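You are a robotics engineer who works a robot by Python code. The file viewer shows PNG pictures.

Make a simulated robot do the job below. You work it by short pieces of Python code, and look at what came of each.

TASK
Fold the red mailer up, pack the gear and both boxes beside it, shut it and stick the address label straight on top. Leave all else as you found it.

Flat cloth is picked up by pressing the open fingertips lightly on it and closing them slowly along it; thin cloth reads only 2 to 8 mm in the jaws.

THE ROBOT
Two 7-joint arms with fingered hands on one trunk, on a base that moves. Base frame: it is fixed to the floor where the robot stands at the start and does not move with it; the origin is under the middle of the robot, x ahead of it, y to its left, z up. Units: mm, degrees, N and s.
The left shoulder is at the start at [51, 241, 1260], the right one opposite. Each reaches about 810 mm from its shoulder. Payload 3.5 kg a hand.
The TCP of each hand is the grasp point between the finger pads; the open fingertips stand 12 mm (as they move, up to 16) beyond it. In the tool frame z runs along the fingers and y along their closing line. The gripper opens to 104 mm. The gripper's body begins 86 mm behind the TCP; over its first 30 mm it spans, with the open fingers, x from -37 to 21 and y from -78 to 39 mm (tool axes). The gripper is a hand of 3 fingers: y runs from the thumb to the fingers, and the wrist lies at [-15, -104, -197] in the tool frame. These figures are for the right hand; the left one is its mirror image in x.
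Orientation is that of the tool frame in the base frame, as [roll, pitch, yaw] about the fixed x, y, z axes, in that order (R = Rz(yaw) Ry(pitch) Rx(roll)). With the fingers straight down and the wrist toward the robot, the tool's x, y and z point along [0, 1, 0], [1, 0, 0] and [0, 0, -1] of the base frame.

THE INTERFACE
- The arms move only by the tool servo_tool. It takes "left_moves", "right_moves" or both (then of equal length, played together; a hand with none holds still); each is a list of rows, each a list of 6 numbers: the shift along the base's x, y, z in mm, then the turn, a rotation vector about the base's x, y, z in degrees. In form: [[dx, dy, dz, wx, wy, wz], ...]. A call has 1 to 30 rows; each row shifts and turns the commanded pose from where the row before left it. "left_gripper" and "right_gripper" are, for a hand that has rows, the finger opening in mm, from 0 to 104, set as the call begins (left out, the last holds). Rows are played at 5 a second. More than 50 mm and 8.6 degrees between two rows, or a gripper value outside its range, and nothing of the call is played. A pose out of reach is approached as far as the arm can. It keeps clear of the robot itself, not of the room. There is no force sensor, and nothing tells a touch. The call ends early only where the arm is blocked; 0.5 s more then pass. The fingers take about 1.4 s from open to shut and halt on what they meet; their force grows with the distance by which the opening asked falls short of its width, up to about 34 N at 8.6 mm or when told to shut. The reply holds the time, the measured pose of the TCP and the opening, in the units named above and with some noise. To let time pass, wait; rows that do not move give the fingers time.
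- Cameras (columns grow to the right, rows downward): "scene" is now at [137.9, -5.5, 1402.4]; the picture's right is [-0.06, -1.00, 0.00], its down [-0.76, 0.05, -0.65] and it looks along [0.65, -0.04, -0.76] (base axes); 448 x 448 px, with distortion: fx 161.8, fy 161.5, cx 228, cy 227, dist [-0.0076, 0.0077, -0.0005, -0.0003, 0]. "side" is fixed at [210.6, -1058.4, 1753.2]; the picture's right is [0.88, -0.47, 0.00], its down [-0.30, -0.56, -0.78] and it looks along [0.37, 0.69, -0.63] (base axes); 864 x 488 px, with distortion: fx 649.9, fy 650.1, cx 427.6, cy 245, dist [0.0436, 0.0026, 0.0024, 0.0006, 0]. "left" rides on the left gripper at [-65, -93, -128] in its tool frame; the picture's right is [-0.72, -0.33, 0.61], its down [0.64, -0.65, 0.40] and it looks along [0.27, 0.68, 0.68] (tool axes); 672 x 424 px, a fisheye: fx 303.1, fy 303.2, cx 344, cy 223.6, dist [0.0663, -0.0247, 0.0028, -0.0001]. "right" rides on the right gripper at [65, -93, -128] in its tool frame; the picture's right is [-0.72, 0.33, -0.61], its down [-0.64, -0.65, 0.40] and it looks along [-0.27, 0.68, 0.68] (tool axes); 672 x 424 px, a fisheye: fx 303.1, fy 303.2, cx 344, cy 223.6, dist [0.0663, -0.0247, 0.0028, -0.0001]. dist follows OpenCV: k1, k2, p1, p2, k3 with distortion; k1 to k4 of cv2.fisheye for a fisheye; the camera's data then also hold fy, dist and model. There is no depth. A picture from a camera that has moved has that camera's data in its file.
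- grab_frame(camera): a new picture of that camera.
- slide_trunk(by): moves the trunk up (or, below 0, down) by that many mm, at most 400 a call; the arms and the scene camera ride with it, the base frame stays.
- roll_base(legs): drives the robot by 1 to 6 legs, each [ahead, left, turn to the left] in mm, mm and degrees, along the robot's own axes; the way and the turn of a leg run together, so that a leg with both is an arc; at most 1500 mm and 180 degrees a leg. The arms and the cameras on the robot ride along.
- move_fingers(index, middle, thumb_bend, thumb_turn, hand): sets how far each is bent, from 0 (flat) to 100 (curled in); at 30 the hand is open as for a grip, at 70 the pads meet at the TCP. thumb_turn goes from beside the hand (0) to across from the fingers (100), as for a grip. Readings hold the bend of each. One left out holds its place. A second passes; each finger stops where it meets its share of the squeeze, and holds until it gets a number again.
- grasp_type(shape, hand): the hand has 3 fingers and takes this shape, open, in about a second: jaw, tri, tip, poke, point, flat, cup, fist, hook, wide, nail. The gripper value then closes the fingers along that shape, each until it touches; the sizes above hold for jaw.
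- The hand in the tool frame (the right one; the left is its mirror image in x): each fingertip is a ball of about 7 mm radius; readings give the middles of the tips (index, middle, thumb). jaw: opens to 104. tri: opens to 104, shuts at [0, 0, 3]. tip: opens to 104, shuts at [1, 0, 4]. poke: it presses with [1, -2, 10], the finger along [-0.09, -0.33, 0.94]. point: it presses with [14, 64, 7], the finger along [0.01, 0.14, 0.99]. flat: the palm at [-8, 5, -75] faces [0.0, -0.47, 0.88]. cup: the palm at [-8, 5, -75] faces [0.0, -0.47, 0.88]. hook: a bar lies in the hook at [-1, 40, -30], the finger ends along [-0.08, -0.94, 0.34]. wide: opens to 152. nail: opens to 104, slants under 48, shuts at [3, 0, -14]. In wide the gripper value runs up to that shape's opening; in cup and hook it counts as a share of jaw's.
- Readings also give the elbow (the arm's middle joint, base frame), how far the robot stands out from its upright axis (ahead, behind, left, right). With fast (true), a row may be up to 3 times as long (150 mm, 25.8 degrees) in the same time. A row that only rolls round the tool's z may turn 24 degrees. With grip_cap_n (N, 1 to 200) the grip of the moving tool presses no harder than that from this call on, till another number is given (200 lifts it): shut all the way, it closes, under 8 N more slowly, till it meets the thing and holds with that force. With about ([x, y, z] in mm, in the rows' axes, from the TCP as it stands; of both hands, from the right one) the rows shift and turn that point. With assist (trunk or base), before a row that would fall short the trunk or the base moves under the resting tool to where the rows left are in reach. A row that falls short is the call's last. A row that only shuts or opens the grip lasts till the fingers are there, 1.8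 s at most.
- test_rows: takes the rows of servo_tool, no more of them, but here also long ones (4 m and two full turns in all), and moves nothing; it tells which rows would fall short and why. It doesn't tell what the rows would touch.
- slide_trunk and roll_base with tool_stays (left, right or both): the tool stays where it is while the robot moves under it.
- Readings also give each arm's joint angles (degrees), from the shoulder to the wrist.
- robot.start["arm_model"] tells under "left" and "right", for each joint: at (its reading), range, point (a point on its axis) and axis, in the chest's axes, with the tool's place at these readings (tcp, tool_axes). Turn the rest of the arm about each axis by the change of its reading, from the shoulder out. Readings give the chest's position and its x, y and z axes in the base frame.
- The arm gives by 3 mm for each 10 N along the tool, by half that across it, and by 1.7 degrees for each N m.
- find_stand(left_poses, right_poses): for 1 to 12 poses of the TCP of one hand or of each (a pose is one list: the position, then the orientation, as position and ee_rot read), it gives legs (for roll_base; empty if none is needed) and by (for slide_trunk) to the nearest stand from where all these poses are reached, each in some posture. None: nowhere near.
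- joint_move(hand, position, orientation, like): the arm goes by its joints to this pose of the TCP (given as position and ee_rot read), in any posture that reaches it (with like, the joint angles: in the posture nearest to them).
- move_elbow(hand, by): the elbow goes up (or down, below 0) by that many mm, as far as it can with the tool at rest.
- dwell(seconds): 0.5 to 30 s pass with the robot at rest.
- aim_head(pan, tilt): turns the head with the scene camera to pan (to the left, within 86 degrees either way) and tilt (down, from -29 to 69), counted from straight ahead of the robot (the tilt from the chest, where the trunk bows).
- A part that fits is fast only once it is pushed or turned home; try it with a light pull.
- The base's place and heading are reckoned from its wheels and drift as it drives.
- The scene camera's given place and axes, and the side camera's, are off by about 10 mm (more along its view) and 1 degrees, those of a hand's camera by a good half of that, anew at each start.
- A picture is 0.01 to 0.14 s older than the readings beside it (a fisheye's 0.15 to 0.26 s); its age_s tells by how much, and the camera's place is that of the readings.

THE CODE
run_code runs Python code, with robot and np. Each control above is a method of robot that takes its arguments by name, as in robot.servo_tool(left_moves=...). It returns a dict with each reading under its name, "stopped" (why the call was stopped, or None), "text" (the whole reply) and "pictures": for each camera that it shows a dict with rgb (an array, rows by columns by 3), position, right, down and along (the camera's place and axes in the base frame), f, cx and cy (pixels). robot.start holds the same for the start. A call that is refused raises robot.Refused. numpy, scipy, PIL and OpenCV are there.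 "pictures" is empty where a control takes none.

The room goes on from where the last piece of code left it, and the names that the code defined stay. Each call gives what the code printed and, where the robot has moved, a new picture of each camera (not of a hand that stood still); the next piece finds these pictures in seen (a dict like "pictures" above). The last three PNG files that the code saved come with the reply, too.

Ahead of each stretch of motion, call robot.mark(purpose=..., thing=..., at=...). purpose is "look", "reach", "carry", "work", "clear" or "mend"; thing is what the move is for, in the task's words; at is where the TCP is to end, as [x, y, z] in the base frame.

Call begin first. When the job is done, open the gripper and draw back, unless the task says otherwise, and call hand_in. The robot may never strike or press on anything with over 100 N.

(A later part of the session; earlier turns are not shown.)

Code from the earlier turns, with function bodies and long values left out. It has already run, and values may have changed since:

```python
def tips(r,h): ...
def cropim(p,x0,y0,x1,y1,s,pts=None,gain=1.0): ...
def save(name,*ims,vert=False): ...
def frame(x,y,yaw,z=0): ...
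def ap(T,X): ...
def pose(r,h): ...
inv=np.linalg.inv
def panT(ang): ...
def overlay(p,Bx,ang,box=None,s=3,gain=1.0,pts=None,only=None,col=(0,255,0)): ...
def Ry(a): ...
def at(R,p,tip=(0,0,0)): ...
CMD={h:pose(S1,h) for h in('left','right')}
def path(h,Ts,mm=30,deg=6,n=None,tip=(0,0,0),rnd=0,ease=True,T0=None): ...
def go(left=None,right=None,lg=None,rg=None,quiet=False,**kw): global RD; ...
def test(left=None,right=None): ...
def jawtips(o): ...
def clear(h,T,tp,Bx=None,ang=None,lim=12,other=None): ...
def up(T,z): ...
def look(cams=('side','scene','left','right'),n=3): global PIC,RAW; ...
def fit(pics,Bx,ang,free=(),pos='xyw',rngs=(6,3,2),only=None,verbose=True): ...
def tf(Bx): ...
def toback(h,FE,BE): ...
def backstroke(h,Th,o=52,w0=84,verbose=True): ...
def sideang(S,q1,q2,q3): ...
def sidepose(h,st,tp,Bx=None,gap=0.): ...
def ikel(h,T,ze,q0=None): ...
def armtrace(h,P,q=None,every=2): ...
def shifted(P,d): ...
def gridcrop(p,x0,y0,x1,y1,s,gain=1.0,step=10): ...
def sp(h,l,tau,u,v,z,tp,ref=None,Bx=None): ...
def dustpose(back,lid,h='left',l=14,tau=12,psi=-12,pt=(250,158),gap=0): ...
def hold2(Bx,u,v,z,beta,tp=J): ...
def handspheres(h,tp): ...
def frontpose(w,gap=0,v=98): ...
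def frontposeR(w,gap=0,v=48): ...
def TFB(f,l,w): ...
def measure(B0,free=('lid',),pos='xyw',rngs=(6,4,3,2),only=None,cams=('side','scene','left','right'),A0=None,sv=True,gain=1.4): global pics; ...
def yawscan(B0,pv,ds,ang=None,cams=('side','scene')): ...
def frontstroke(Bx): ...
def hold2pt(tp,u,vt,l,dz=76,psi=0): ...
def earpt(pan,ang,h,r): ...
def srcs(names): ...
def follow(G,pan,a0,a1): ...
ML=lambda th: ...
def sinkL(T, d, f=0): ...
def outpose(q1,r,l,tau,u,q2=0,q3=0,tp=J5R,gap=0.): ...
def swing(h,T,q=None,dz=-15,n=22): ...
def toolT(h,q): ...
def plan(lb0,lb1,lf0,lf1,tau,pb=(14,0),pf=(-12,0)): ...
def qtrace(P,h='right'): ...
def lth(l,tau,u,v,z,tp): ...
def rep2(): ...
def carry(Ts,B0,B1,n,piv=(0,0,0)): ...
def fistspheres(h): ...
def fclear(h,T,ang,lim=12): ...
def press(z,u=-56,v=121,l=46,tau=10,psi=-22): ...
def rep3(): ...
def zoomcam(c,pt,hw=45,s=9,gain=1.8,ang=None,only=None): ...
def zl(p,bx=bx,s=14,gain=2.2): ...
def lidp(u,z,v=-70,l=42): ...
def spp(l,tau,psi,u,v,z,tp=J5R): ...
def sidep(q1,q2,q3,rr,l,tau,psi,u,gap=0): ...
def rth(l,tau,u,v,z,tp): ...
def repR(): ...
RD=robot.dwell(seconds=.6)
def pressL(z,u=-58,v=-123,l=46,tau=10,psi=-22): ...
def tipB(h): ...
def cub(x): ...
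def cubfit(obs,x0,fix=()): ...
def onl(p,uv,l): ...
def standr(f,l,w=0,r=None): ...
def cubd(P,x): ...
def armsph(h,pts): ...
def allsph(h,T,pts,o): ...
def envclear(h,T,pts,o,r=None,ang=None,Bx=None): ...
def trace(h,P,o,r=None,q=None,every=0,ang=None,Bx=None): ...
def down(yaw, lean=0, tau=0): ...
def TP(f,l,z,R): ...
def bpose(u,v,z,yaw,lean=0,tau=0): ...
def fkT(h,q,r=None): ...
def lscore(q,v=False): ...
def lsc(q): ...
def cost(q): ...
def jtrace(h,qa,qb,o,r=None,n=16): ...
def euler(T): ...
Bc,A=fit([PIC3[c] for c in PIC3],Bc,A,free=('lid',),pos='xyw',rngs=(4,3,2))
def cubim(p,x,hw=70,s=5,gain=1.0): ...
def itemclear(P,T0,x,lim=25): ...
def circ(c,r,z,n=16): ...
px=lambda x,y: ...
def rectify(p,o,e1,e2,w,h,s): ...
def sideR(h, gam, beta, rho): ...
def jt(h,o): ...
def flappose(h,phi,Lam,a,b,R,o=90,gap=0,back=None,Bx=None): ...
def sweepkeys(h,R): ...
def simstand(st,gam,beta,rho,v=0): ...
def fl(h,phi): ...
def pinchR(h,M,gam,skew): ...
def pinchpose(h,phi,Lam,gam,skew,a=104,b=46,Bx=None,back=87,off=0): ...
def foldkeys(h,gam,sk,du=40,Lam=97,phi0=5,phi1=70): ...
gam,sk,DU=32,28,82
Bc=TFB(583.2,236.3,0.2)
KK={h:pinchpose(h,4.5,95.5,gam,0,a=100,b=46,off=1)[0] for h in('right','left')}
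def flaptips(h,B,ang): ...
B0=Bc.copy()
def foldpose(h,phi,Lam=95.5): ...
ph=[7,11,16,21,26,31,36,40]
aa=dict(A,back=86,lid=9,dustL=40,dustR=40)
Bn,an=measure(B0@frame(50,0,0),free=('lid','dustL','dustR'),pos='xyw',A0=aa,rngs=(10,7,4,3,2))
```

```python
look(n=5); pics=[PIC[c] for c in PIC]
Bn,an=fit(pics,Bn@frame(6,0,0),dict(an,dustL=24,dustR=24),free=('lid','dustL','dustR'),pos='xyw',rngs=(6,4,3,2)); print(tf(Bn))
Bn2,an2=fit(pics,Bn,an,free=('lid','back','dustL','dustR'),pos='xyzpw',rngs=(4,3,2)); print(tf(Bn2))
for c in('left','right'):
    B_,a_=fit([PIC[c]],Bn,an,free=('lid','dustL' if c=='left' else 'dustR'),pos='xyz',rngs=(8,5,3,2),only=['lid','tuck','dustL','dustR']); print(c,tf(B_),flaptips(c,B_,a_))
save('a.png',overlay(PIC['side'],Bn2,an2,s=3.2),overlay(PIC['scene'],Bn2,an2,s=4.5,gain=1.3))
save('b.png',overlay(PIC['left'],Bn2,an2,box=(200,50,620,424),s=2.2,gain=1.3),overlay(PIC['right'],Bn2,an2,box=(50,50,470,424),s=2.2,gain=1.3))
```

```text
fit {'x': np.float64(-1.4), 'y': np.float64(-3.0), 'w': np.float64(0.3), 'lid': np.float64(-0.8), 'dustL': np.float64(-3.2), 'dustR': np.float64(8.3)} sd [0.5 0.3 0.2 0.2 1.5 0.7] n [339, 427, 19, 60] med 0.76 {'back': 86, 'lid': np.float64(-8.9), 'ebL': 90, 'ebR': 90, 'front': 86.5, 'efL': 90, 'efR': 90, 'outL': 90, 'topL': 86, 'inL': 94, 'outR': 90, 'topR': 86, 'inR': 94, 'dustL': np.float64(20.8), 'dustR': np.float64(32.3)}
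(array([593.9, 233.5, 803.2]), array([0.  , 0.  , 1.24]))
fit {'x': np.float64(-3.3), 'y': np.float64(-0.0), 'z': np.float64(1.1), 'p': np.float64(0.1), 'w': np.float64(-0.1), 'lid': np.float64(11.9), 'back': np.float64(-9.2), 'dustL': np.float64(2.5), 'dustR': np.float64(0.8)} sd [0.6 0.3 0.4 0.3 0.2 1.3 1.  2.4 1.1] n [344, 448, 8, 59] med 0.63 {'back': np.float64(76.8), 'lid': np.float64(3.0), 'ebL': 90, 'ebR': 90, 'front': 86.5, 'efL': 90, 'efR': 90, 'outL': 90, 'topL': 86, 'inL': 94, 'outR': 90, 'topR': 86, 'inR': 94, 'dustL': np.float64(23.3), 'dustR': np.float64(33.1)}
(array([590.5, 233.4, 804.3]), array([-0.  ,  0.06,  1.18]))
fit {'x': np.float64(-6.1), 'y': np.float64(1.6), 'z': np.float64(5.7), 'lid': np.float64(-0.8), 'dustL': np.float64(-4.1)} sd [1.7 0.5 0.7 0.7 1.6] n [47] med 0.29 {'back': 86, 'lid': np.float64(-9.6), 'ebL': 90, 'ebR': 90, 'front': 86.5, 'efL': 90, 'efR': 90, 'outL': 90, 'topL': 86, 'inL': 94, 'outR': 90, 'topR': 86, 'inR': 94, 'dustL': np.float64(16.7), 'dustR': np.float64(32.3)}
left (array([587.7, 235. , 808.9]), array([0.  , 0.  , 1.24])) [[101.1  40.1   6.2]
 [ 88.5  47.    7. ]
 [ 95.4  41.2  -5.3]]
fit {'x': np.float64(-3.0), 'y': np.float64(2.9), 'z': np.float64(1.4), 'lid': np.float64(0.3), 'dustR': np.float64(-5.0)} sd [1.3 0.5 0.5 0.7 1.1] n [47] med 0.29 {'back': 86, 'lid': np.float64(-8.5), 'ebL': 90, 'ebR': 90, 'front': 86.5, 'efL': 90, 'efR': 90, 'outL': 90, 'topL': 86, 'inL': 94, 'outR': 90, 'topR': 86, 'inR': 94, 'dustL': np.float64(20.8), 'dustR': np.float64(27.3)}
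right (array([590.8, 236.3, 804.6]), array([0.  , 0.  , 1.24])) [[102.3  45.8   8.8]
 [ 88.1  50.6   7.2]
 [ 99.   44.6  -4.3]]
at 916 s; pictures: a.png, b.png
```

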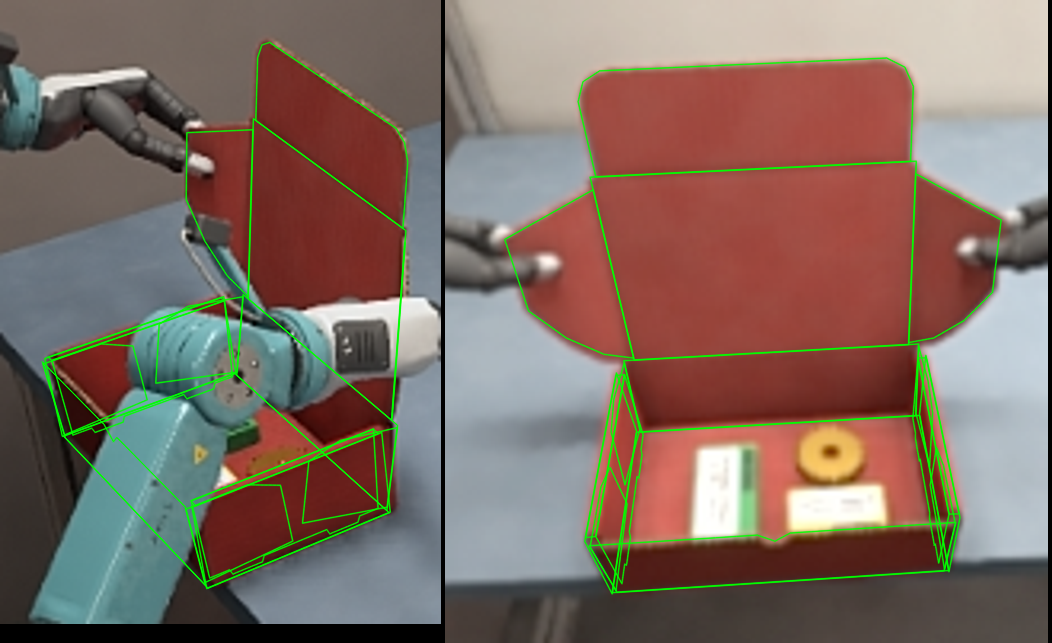

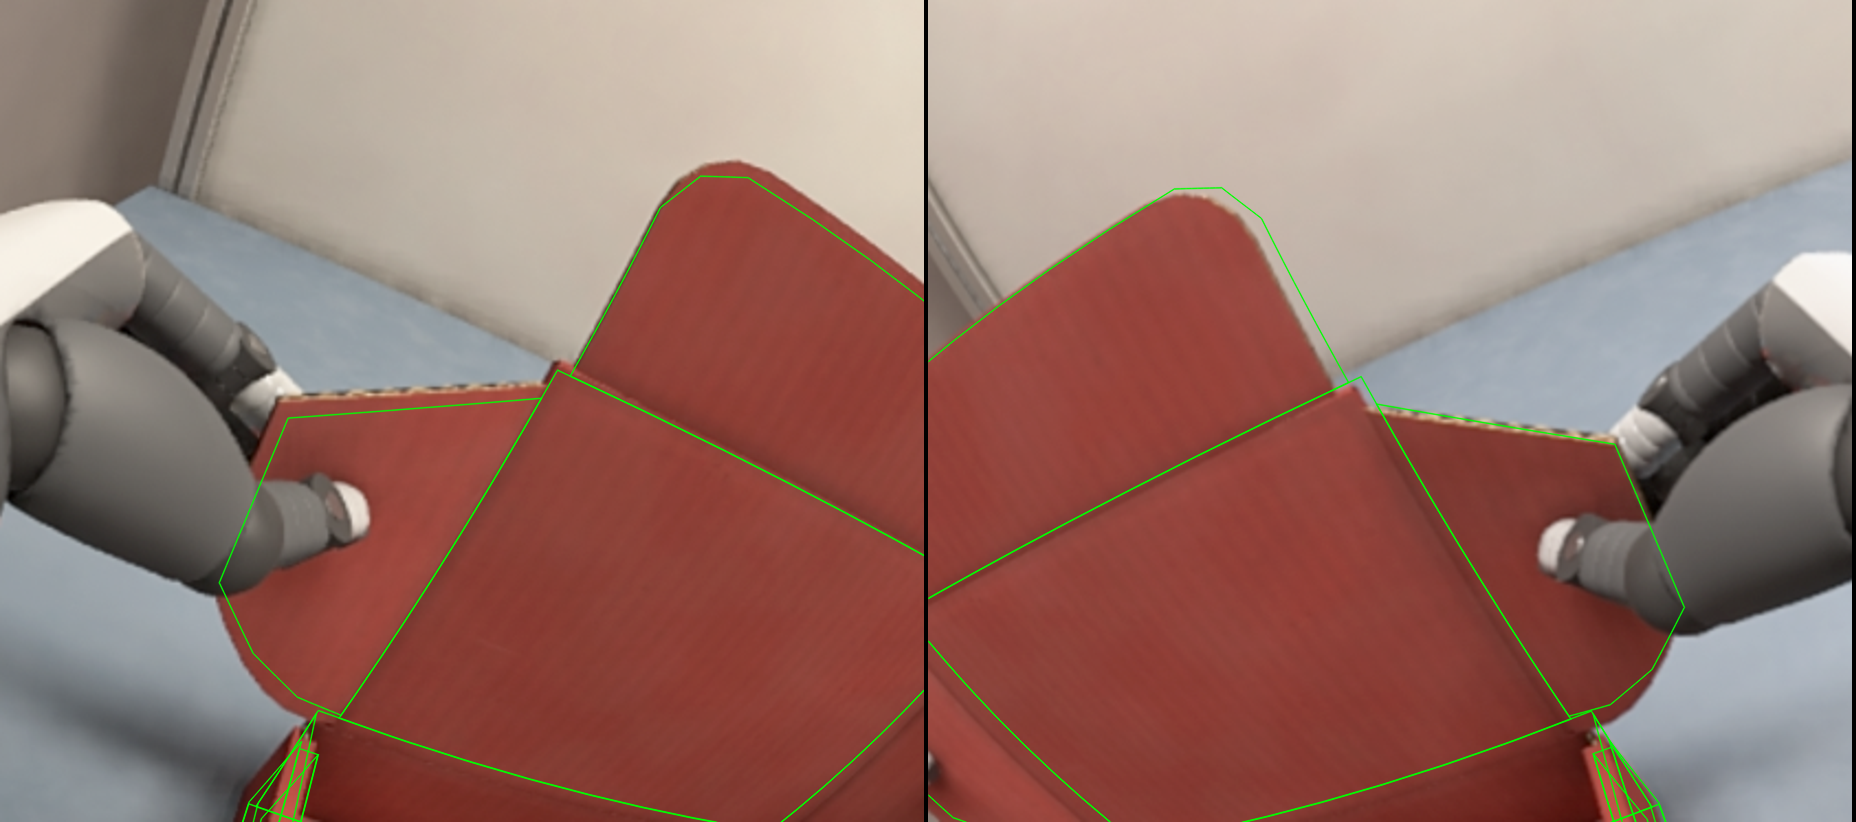

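```python
def foldpose2(h,phi,Lam=80,dz=1.5):
    f=np.interp(phi,[40,70],[604,664])
    return up(pinchpose(h,phi,Lam,gam,np.interp(phi,[4.5,30,70],[0,0,sk]),a=99,b=45.5,off=1,back=86,Bx=TFB(f,236,0.3))[0],dz)
PP={h:path(h,[foldpose2(h,40)],n=4,ease=False)+[foldpose2(h,p) for p in(44,48,52,55)] for h in('left','right')}
print([(PP[h][3][:3,3]-CMD[h][:3,3]).round(1) for h in PP])
for h in PP: trace(h,PP[h]+[foldpose2(h,p) for p in(60,65,70)],4,ang=dict(A,lid=-60))
r=go(left=PP['left'],right=PP['right'])
aa=dict(A,back=86,lid=-7,dustL=50,dustR=50)
Bn,an=measure(TFB(628,235.5,0.5),free=('lid','dustL','dustR'),pos='xyw',A0=aa,rngs=(10,7,4,3,2))
print(flaptips('left',Bn,an),flaptips('right',Bn,an))
save('b.png',overlay(PIC['left'],Bn,an,box=(200,50,620,424),s=2.2,gain=1.3),overlay(PIC['right'],Bn,an,box=(50,50,470,424),s=2.2,gain=1.3))
```

```text
[array([-3.9, -1.1,  1.5]), array([-3.5, -0.3,  1.5])]
left 11 ikerr 0.0 margin [ 96.  29. 141.  31. 139.  28.  86.] |q6|min 69.0 maxstep 5.0 q [ 45.   6.  -6. 100.  13. -87.  86.] {'box': (44, 'middle2', 'dustL', 10)}
right 11 ikerr 0.0 margin [ 98.  25. 130.  30. 147.  29.  76.] |q6|min 68.0 maxstep 5.0 q [ 47.   2. -17.  99.   7. -86.  96.] {'box': (43, 'middle2', 'dustR', 10)}
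t 918.0 stopped None base [49.0, 201.3, 7.3] chest [101.5, 207.2, 1172.9]
  left [646.0, 463.0, 983.5] [-154.4, 49.3, 159.0] open 0.0 jaw bend [71.0, 70.0, 70.0, 100.0] q [41.6, 13.0, -7.3, 105.9, 20.5, -85.5, 81.4] elb [262.6, 536.9, 939.3]
  right [683.9, 171.2, 982.7] [-154.1, -49.3, 34.7] open 0.1 jaw bend [71.0, 71.0, 70.0, 100.0] q [45.3, 12.7, -21.8, 105.7, 15.5, -84.7, 95.9] elb [351.8, -55.8, 946.5]
  err left [-0.3  3.7  0.2] [ 0.5 -0.   0.3]
  err right [ 2.2 -3.8 -0.6] [-0.3 -0.  -0.6]
fit {'x': np.float64(-10.2), 'y': np.float64(-8.5), 'w': np.float64(2.7), 'lid': np.float64(-6.0), 'dustL': np.float64(-10.1), 'dustR': np.float64(9.6)} sd [0.5 0.2 0.2 0.3 1.8 1.7] n [316, 435, 36, 50] med 0.83 {'back': 86, 'lid': np.float64(-13.0), 'ebL': 90, 'ebR': 90, 'front': 86.5, 'efL': 90, 'efR': 90, 'outL': 90, 'topL': 86, 'inL': 94, 'outR': 90, 'topR': 86, 'inR': 94, 'dustL': np.float64(39.9), 'dustR': np.float64(59.6)}
(array([617.9, 226.9, 803.2]), array([0.  , 0.  , 3.19]))
[[105.6  41.1   7. ]
 [ 93.4  46.9   8.7]
 [103.6  45.6  -4.3]] [[103.6  42.6   7.5]
 [ 87.8  48.8   8.2]
 [ 99.5  49.   -4.8]]
at 918 s; pictures: scene, right, left, side, a.png, b.png
```

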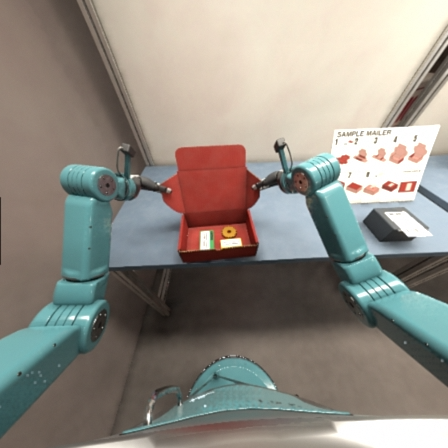

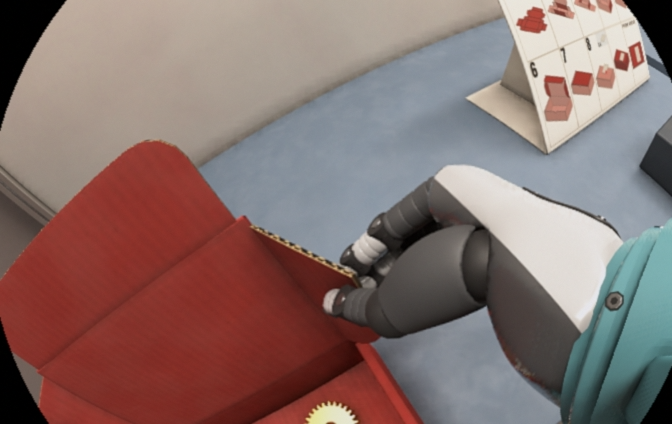

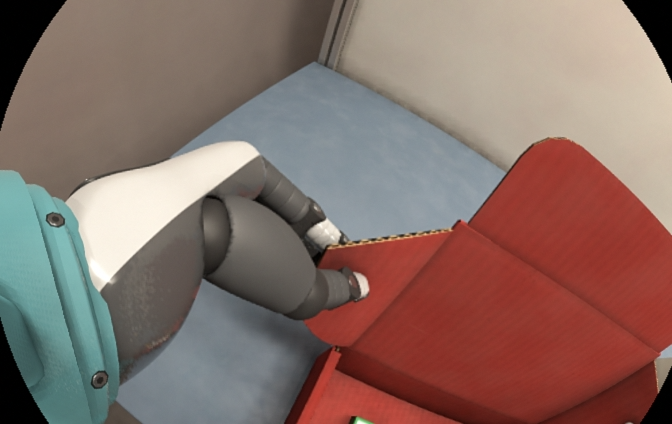

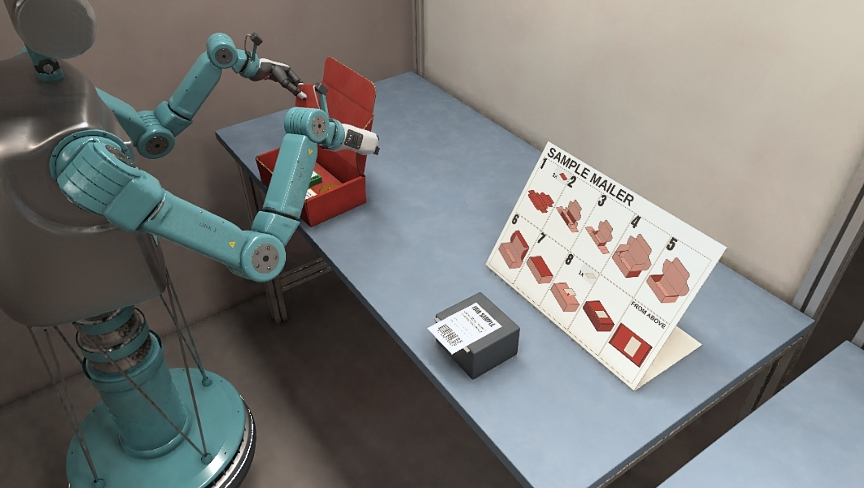

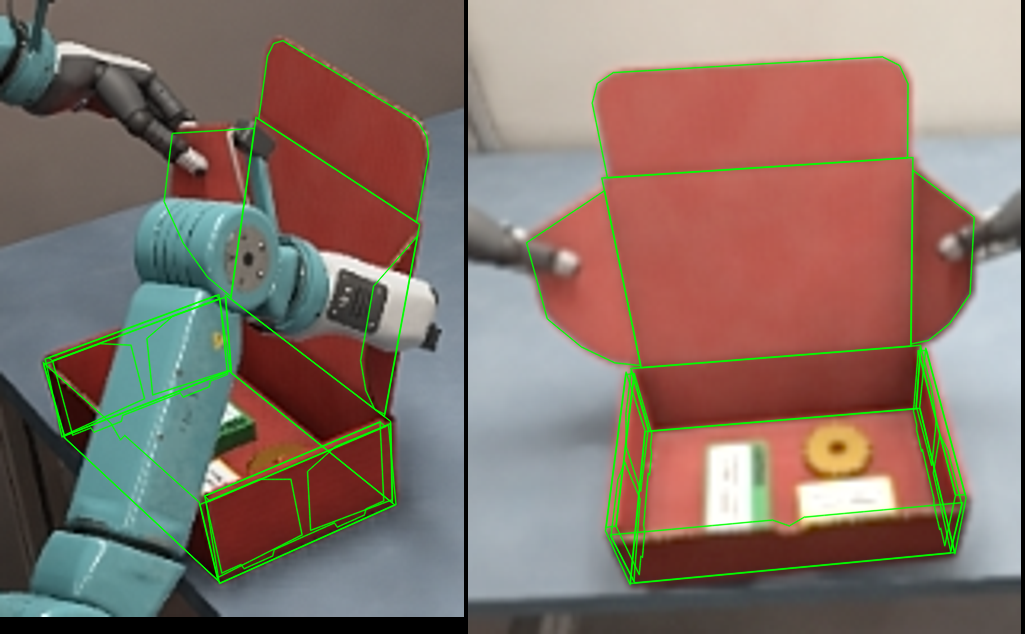

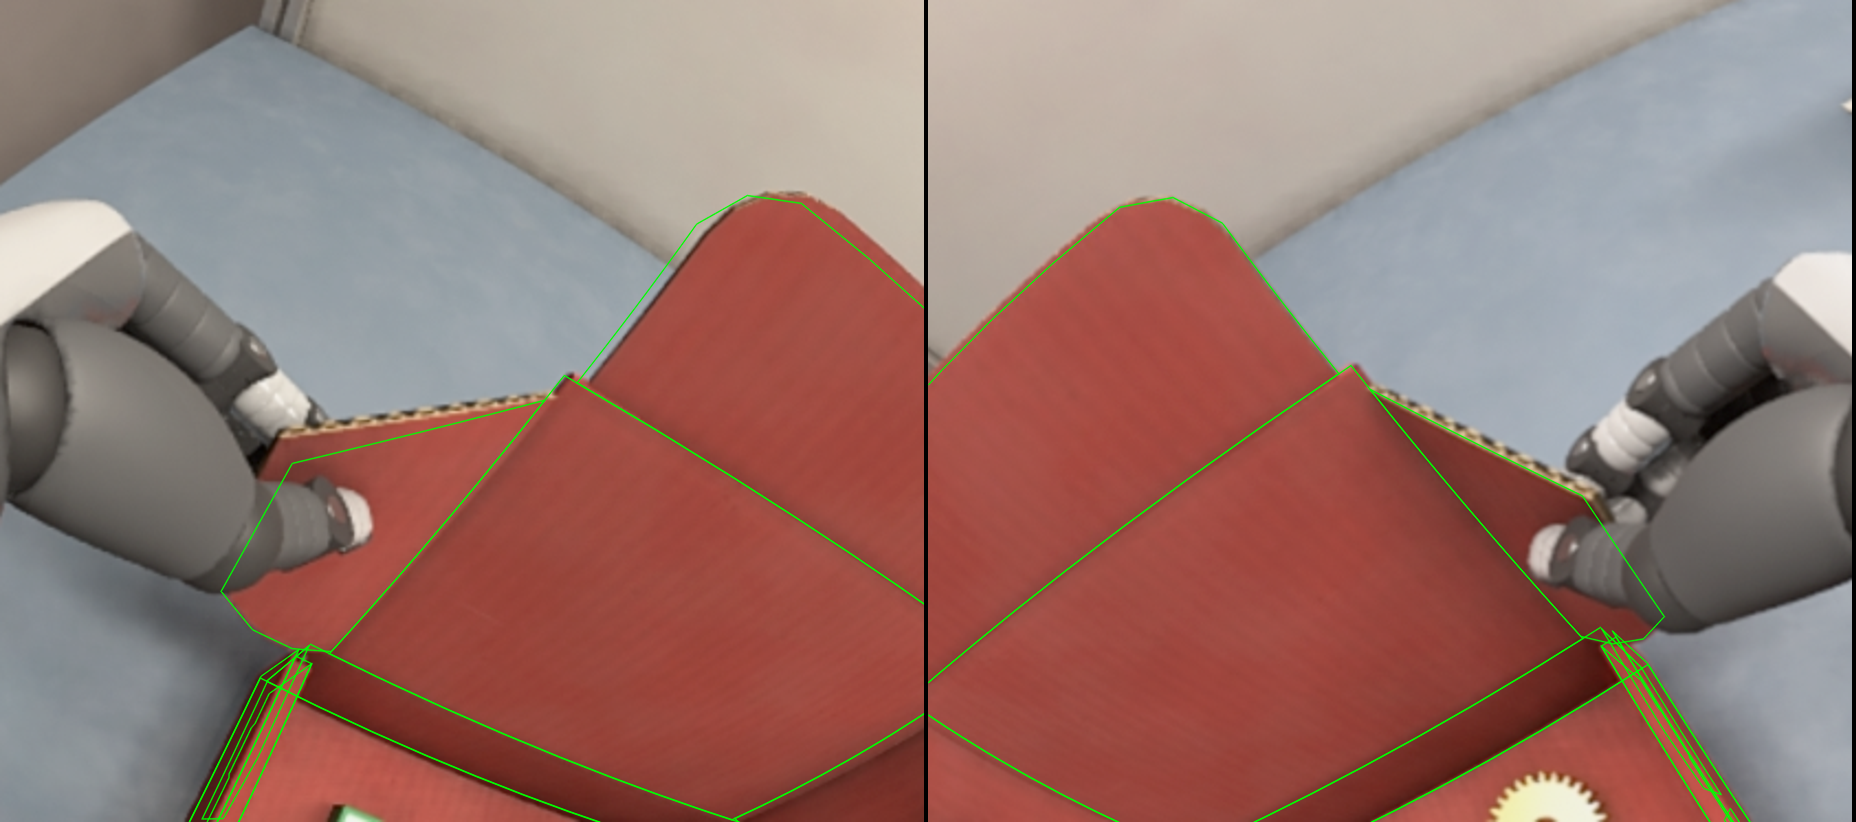

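```python
def pp3(h,phi,Lam,Lh,skew,Bx,a=99,b=45.5,dz=0,back=86):
    n='dustR' if h=='right' else 'dustL'; s=-1 if h=='right' else 1
    ang=dict(A,back=back,lid=Lam-back,dustL=phi,dustR=phi); M=panT(ang)[n]; Mh=panT(dict(ang,lid=Lh-back))[n]
    return up(Bx@at(pinchR(h,Mh,gam,skew),ap(M,[152+a,s*(114+b),-1.5]),(0,0,3.3)),dz),ang
def fold3(h,phi): return pp3(h,phi,80,np.interp(phi,[55,99],[80,84]),np.interp(phi,[55,70,99],[17.5,26,42]),TFB(np.interp(phi,[55,99],[634,656]),236,0.3),dz=1.5)[0]
TT={}
for h in('left','right'):
    P=[fold3(h,p) for p in(60,66,72,78,84,90,95,99)]; q=trace(h,P,4,ang=dict(A,lid=-60))
    K=[pp3(h,99,L,np.interp(L,[75,138],[84,112]),42,TFB(642,236,0.3),back=np.interp(L,[100,120],[86,89])) for L in np.linspace(75,138,10)]
    q=trace(h,[k[0] for k in K],4,q=q,ang=dict(A,lid=-60),every=9); TT[h]=P+[k[0] for k in K]
    print([clear(h,k[0],jawtips(2),TFB(642,236,0.3),k[1],lim=20) for k in K[::9]])
print(clear('right',TT['right'][-1],jawtips(2),other=(TT['left'][-1],jawtips(2)),lim=300)); test(TT['left'],TT['right'])
```

```text
left 8 ikerr 0.0 margin [105.  23. 134.  36. 146.  27.  65.] |q6|min 86.0 maxstep 4.0 q [ 39.  -0. -13. 107.  -7. -87. 107.] {'box': (53, 'middle2', 'dustL', 0)}
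0 elb [317. 429. 922.] wr [ 518.  368. 1107.] q [ 39.  -0. -13. 108.  -7. -87. 107.] 0.0 (56, 'middle2', 'dustL') (608, 'thumb3')
9 elb [128. 435. 867.] wr [393. 368. 930.] q [  1.   2. -15. 117. -33. -33. 125.] 0.0 (10, 'middle2', 'outL') (620, 'thumb3')
left 10 ikerr 0.0 margin [ 67.  23. 130.  22. 131.  28.  47.] |q6|min 33.0 maxstep 9.0 q [  1.   2. -15. 117. -33. -33. 125.] {'box': (10, 'middle2', 'outL', 9)}
[{'dustL': (-6, 'thumb3')}, {'efL': (15, 'middle2'), 'dustL': (-7, 'thumb2'), 'outL': (10, 'middle2'), 'topL': (10, 'middle2'), 'inL': (11, 'middle3')}]
right 8 ikerr 0.0 margin [110.  22. 120.  38. 151.  26.  50.] |q6|min 86.0 maxstep 4.0 q [ 44.  -1. -27. 102. -11. -89. 122.] {'box': (53, 'middle2', 'dustR', 0)}
0 elb [340. -27. 936.] wr [ 520.  102. 1107.] q [ 44.  -1. -28. 103. -11. -89. 122.] 0.0 (56, 'middle2', 'dustR') (371, 'middle1')
9 elb [192. -83. 872.] wr [394. 102. 930.] q [ 13.  10. -40. 111. -51. -53. 153.] 0.0 (10, 'middle2', 'outR') (388, 'middle1')
right 10 ikerr 0.0 margin [ 79.  22. 107.  27. 113.  26.  19.] |q6|min 53.0 maxstep 7.0 q [ 13.  10. -40. 111. -51. -53. 153.] {'box': (10, 'middle2', 'outR', 9)}
[{'dustR': (-6, 'thumb3')}, {'efR': (15, 'middle2'), 'dustR': (-7, 'thumb2'), 'outR': (10, 'middle2'), 'topR': (10, 'middle2'), 'inR': (11, 'middle3')}]
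{'table': (83, 'palm'), 'hand': (141, 'wrist/wrist')}
left every row is in reach
left fingertips at the last pose, as now bent (base frame): [[574.0, 417.0, 913.0], [573.0, 417.0, 900.0], [567.0, 408.0, 911.0]]
right every row is in reach
right fingertips at the last pose, as now bent (base frame): [[602.0, 196.0, 914.0], [600.0, 198.0, 898.0], [593.0, 206.0, 910.0]]
at 918 s; pictures: scene, side
```

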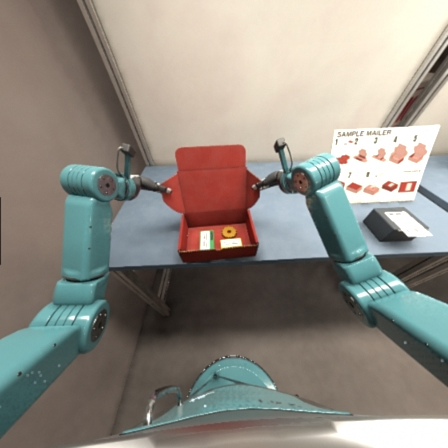

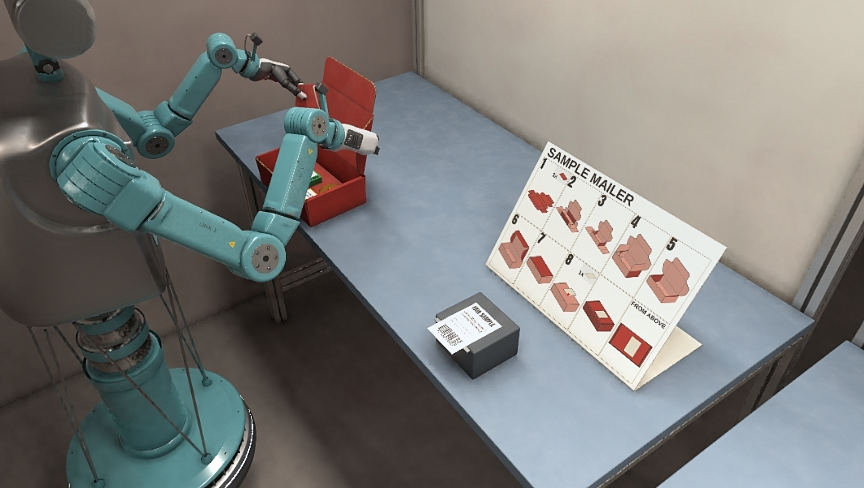

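```python
def fold3(h,phi): return pp3(h,phi,80,np.interp(phi,[55,99],[80,84]),np.interp(phi,[55,70,99],[17.5,23,34]),TFB(np.interp(phi,[55,99],[634,656]),236,0.3),dz=1.5)[0]
TT={}; PP={}; ok=True
for h in('left','right'):
    PP[h]=P=[fold3(h,p) for p in(59,65,71,77,83,89,95,99)]; q=trace(h,P,4,ang=dict(A,lid=-60))
    K=[pp3(h,99,L,np.interp(L,[75,138],[84,106]),34,TFB(642,236,0.3),back=np.interp(L,[100,120],[86,89])) for L in np.linspace(75,138,10)]
    q=trace(h,[k[0] for k in K],4,q=q,ang=dict(A,lid=-60),every=9); TT[h]=P+[k[0] for k in K]; ok&=abs(q[6])<166
print(clear('right',TT['right'][-1],jawtips(2),other=(TT['left'][-1],jawtips(2)),lim=300)); test(TT['left'],TT['right'])
if ok:
    r=go(left=PP['left'],right=PP['right'],grip_cap_n=15)
    aa=dict(A,back=86,lid=-12,dustL=88,dustR=95)
    Bn,an=measure(TFB(640,234,1.5),free=('lid','dustL','dustR'),pos='xyw',A0=aa,rngs=(10,7,4,3,2))
    print(flaptips('left',Bn,an),flaptips('right',Bn,an))
    save('b.png',overlay(PIC['left'],Bn,an,box=(200,50,620,424),s=2.2,gain=1.3),overlay(PIC['right'],Bn,an,box=(50,50,470,424),s=2.2,gain=1.3))
```

```text
left 8 ikerr 0.0 margin [107.  21. 129.  35. 147.  25.  60.] |q6|min 86.0 maxstep 5.0 q [ 41.  -2. -18. 105. -17. -90. 112.] {'box': (53, 'middle2', 'dustL', 0)}
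0 elb [323. 419. 927.] wr [ 519.  337. 1110.] q [ 40.  -2. -18. 107. -18. -91. 112.] 0.0 (59, 'middle2', 'dustL') (606, 'thumb3')
9 elb [159. 458. 868.] wr [395. 336. 956.] q [  7.   7. -26. 119. -41. -56. 136.] 0.0 (11, 'middle2', 'outL') (619, 'thumb3')
left 10 ikerr 0.0 margin [ 73.  21. 121.  22. 123.  24.  36.] |q6|min 56.0 maxstep 5.0 q [  7.   7. -26. 119. -41. -56. 136.] {'box': (11, 'middle2', 'outL', 9)}
right 8 ikerr 0.0 margin [111.  20. 116.  38. 145.  21.  47.] |q6|min 86.0 maxstep 5.0 q [ 47.  -3. -31.  99. -19. -94. 125.] {'box': (53, 'middle2', 'dustR', 0)}
0 elb [348. -14. 945.] wr [ 520.  134. 1110.] q [ 46.  -3. -32. 100. -19. -95. 125.] 0.0 (59, 'middle2', 'dustR') (377, 'middle1')
9 elb [228. -77. 879.] wr [397. 133. 956.] q [ 21.  10. -47. 112. -48. -73. 152.] 0.0 (11, 'middle3', 'outR') (394, 'middle1')
right 10 ikerr 0.0 margin [ 87.  20. 100.  29. 116.  20.  20.] |q6|min 73.0 maxstep 5.0 q [ 21.  10. -47. 112. -48. -73. 152.] {'box': (11, 'middle3', 'outR', 9)}
{'table': (87, 'middle2'), 'hand': (79, 'wrist/wrist')}
left every row is in reach
left fingertips at the last pose, as now bent (base frame): [[574.0, 417.0, 913.0], [572.0, 418.0, 900.0], [568.0, 407.0, 911.0]]
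right every row is in reach
right fingertips at the last pose, as now bent (base frame): [[602.0, 196.0, 914.0], [599.0, 197.0, 898.0], [594.0, 207.0, 910.0]]
t 920.0 stopped None base [49.0, 201.3, 7.3] chest [101.5, 207.3, 1173.0]
  left [660.3, 431.9, 985.2] [-149.5, 52.2, -165.1] open 1.6 jaw bend [70.0, 68.0, 68.0, 100.0] q [47.3, 11.5, -31.0, 105.4, -7.4, -94.9, 127.0] elb [285.7, 519.4, 951.3]
  right [690.7, 203.9, 984.5] [-149.2, -52.4, -0.8] open 2.2 jaw bend [70.0, 67.0, 68.0, 100.0] q [53.5, 6.1, -42.3, 98.6, -9.5, -98.0, 137.3] elb [378.5, -13.0, 972.8]
  err left [-2.9  5.3  0.7] [1.2 0.2 1.6]
  err right [ 0.6 -6.7 -0. ] [-1.  -0.3 -1.5]
fit {'x': np.float64(14.5), 'y': np.float64(-0.9), 'w': np.float64(0.3), 'lid': np.float64(4.1), 'dustL': np.float64(3.0), 'dustR': np.float64(-0.1)} sd [0.4 0.3 0.1 0.3 0.9 0.5] n [312, 483, 45, 64] med 0.69 {'back': 86, 'lid': np.float64(-7.9), 'ebL': 90, 'ebR': 90, 'front': 86.5, 'efL': 90, 'efR': 90, 'outL': 90, 'topL': 86, 'inL': 94, 'outR': 90, 'topR': 86, 'inR': 94, 'dustL': np.float64(91.0), 'dustR': np.float64(94.9)}
(array([654.5, 233.5, 803.2]), array([0.  , 0.  , 1.84]))
[[105.2  40.6   7. ]
 [ 88.1  46.    7.5]
 [104.4  48.8  -6.1]] [[102.1  44.2  10.4]
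 [ 86.   49.1  10.6]
 [ 99.4  53.4  -4.4]]
at 920 s; pictures: scene, right, left, side, a.png, b.png
```

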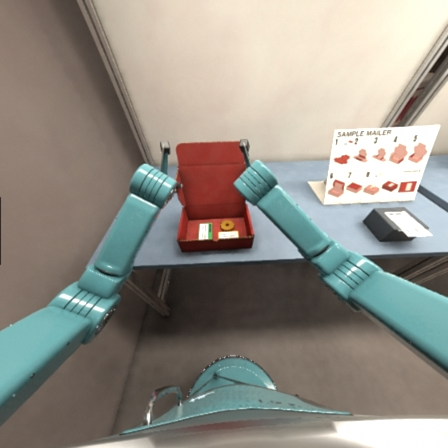

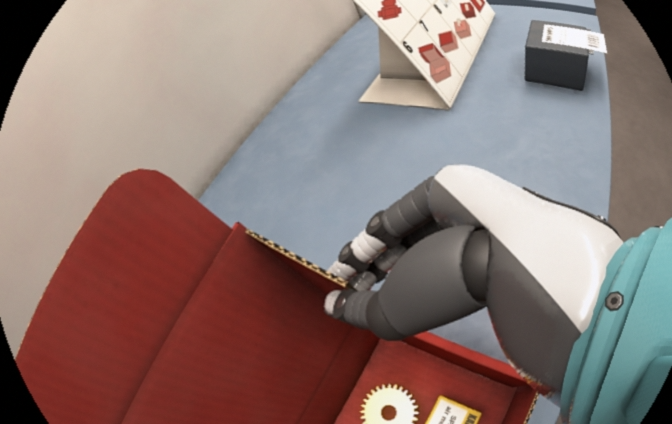

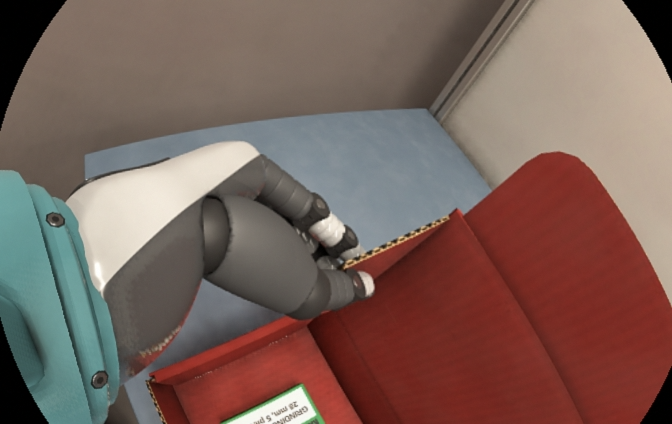

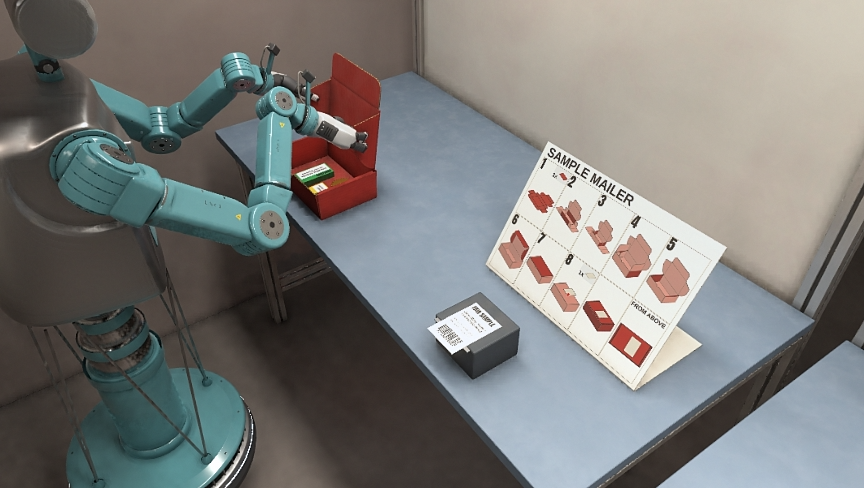

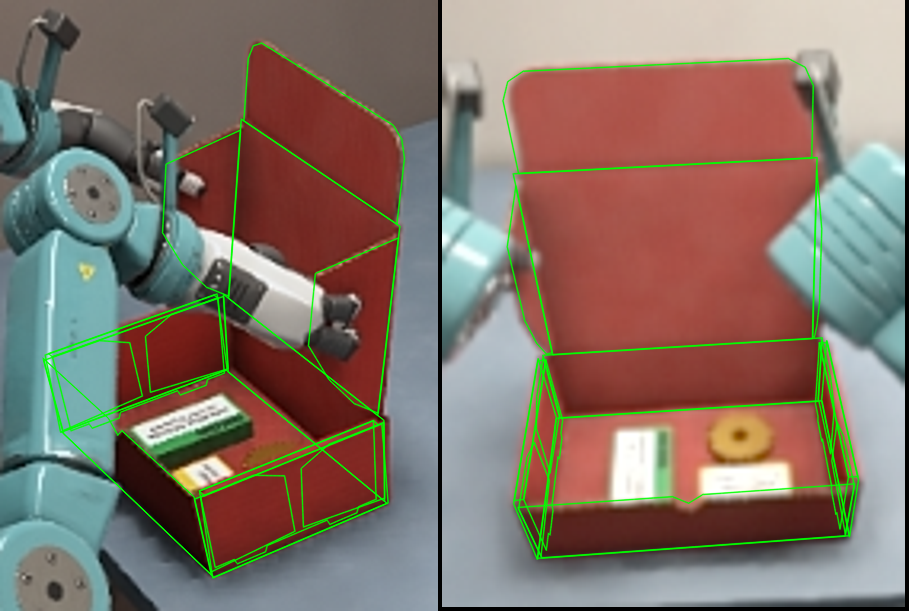

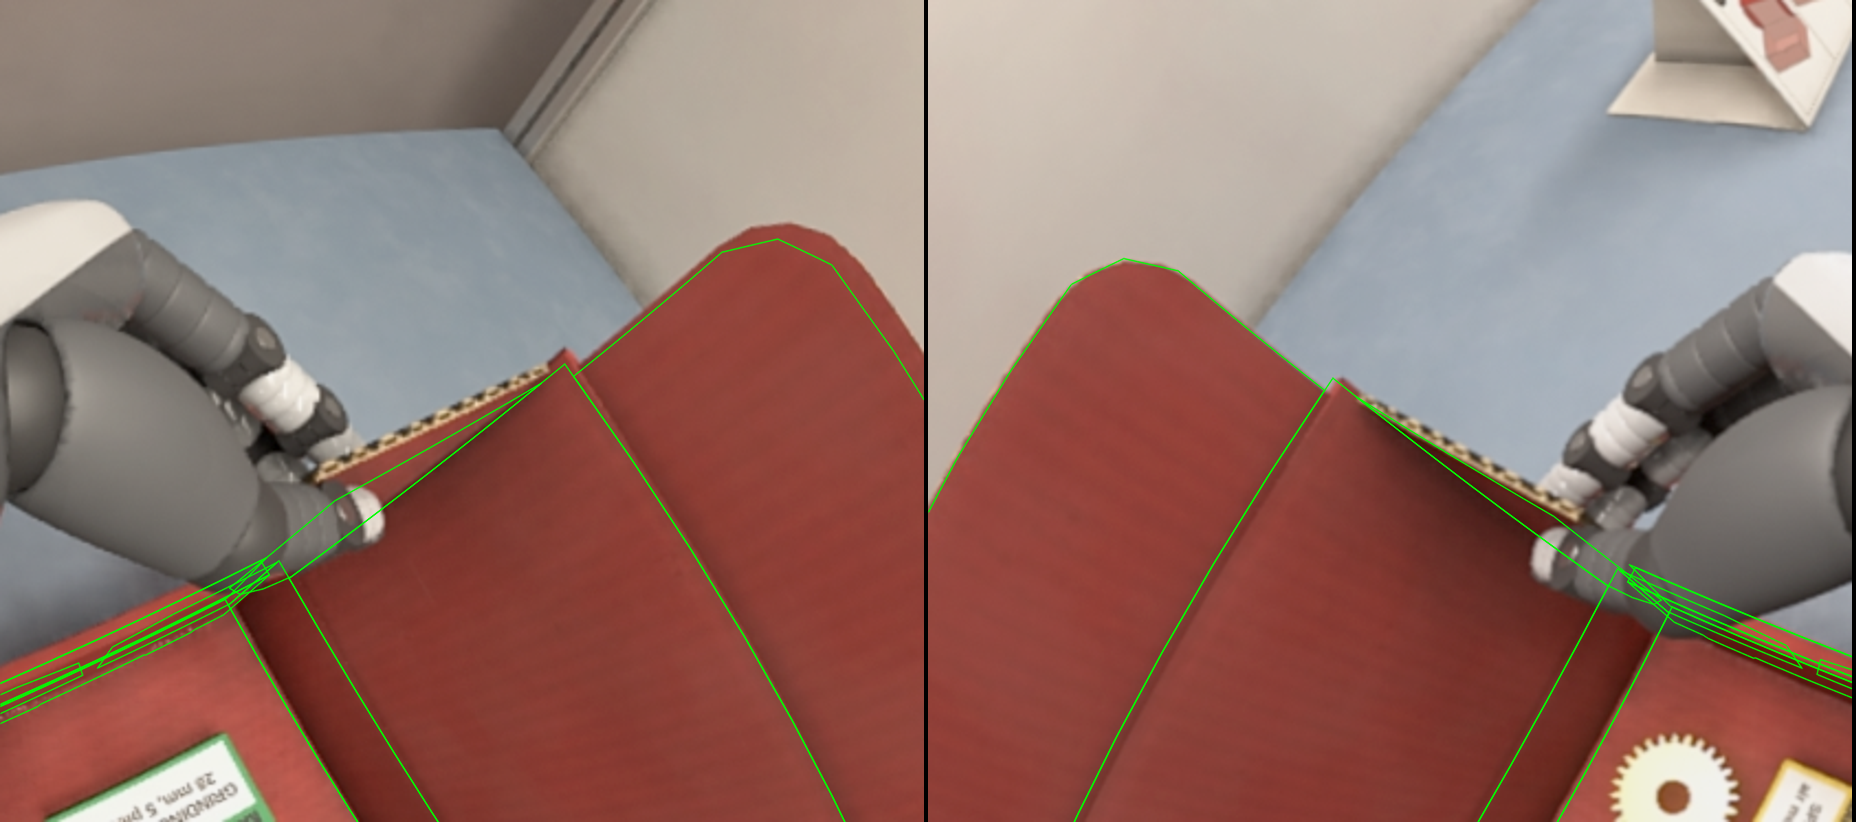

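```python
Bc=TFB(653.5,234,1.7); Bi=inv(Bc); A.update(back=86,lid=-8,dustL=89,dustR=92)
for h in('left','right'): print(h,ap(Bi@pose(RD,h),[0,0,3.3]).round(1),ap(Bi@CMD[h],[0,0,3.3]).round(1))
C0={h:CMD[h].copy() for h in('left','right')}
def closepose(h,Lam,dv=3.0,dr=3.0):
    s=1 if h=='left' else -1; T=Bi@C0[h]; p=ap(T,[0,0,3.3]); d=Lam-78; H=np.array([83.,0,73]); w=min(d/12,1)
    x=Ry(-d)@(p-H); rad=x*[1,0,1]; rad/=np.linalg.norm(rad); p2=H+x-rad*dr*w+[-np.interp(Lam,[100,125],[0,2]),-s*dv*w,0]
    return Bc@at(Ry(-d*0.37)@T[:3,:3],p2,(0,0,3.3))
Ls=[81,86,92,98,104,110,115]
for h in('left','right'): print(ap(Bi@closepose(h,115),[0,0,3.3]).round(1)); trace(h,[closepose(h,L) for L in Ls+[122,130,138]],4,ang=dict(A,lid=-60))
test([closepose('left',L) for L in Ls+[122,130,138]],[closepose('right',L) for L in Ls+[122,130,138]])
robot.mark(purpose='work',thing='lid of the red mailer (draw it down with the flaps inside)',at=[float(x) for x in closepose('right',138)[:3,3]])
r=go(left=[closepose('left',L) for L in Ls],right=[closepose('right',L) for L in Ls])
aa=dict(A,back=87,lid=27,dustL=93,dustR=95)
Bn,an=measure(Bc,free=('lid','dustL','dustR'),pos='xyw',A0=aa,rngs=(10,7,4,3,2))
print(flaptips('left',Bn,an),flaptips('right',Bn,an))
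save('b.png',cropim(PIC['left'],200,50,620,424,2.2,None,1.5),cropim(PIC['right'],50,50,470,424,2.2,None,1.5))
```

```text
left [ 59.2 113.6 180.3] [ 61.2 107.9 179.6]
right [  55.6 -113.6  179.6] [  55.9 -106.8  179.6]
[  2.5 104.9 143. ]
left 10 ikerr 0.0 margin [ 86.  35. 106.  25. 125.  22.  19.] |q6|min 68.0 maxstep 6.0 q [ 20.  21. -41. 116. -39. -68. 153.] {'box': (12, 'middle3', 'inL', 9)}
[  -1.6 -103.8  140. ]
right 10 ikerr 0.0 margin [ 98.  29.  89.  33. 123.  19.   9.] |q6|min 80.0 maxstep 5.0 q [ 32.  16. -58. 108. -41. -80. 163.] {'box': (7, 'middle2', 'topR', 9)}
left every row is in reach
left fingertips at the last pose, as now bent (base frame): [[590.0, 416.0, 916.0], [587.0, 417.0, 898.0], [583.0, 402.0, 914.0]]
right every row is in reach
right fingertips at the last pose, as now bent (base frame): [[620.0, 198.0, 909.0], [618.0, 198.0, 890.0], [609.0, 211.0, 906.0]]
t 922.1 stopped None base [49.0, 201.3, 7.3] chest [100.6, 206.9, 1172.4]
  left [604.3, 420.1, 954.0] [-144.5, 67.2, -160.7] open 2.4 jaw bend [70.0, 67.0, 67.0, 100.0] q [29.9, 18.1, -38.4, 118.5, -25.8, -81.9, 140.9] elb [205.0, 542.4, 902.4]
  right [632.6, 199.9, 950.0] [-143.2, -66.6, -5.5] open 3.3 jaw bend [69.0, 67.0, 68.0, 100.0] q [38.8, 13.1, -52.0, 111.3, -28.1, -89.0, 150.1] elb [320.8, -54.8, 916.2]
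  err left [-0.9  5.2  6.7] [ 0.7 -1.4  1.9]
  err right [ 0.2 -5.1  5.7] [-0.5 -1.1 -1.2]
fit {'x': np.float64(-1.5), 'y': np.float64(-1.9), 'w': np.float64(0.9), 'lid': np.float64(-3.4), 'dustL': np.float64(4.5), 'dustR': np.float64(7.5)} sd [0.4 0.2 0.2 0.1 0.8 3.2] n [325, 429, 27, 51] med 0.78 {'back': 87, 'lid': np.float64(23.6), 'ebL': 90, 'ebR': 90, 'front': 86.5, 'efL': 90, 'efR': 90, 'outL': 90, 'topL': 86, 'inL': 94, 'outR': 90, 'topR': 86, 'inR': 94, 'dustL': np.float64(97.5), 'dustR': np.float64(102.5)}
(array([652.1, 232. , 803.2]), array([0.  , 0.  , 2.62]))
[[101.7  35.8   9.3]
 [ 85.5  47.2  11.6]
 [103.2  48.9  -3.2]] [[ 98.   45.9  10.7]
 [ 85.4  56.3  12.9]
 [101.4  55.8  -3.4]]
at 922 s; pictures: scene, right, left, side, a.png, b.png
```

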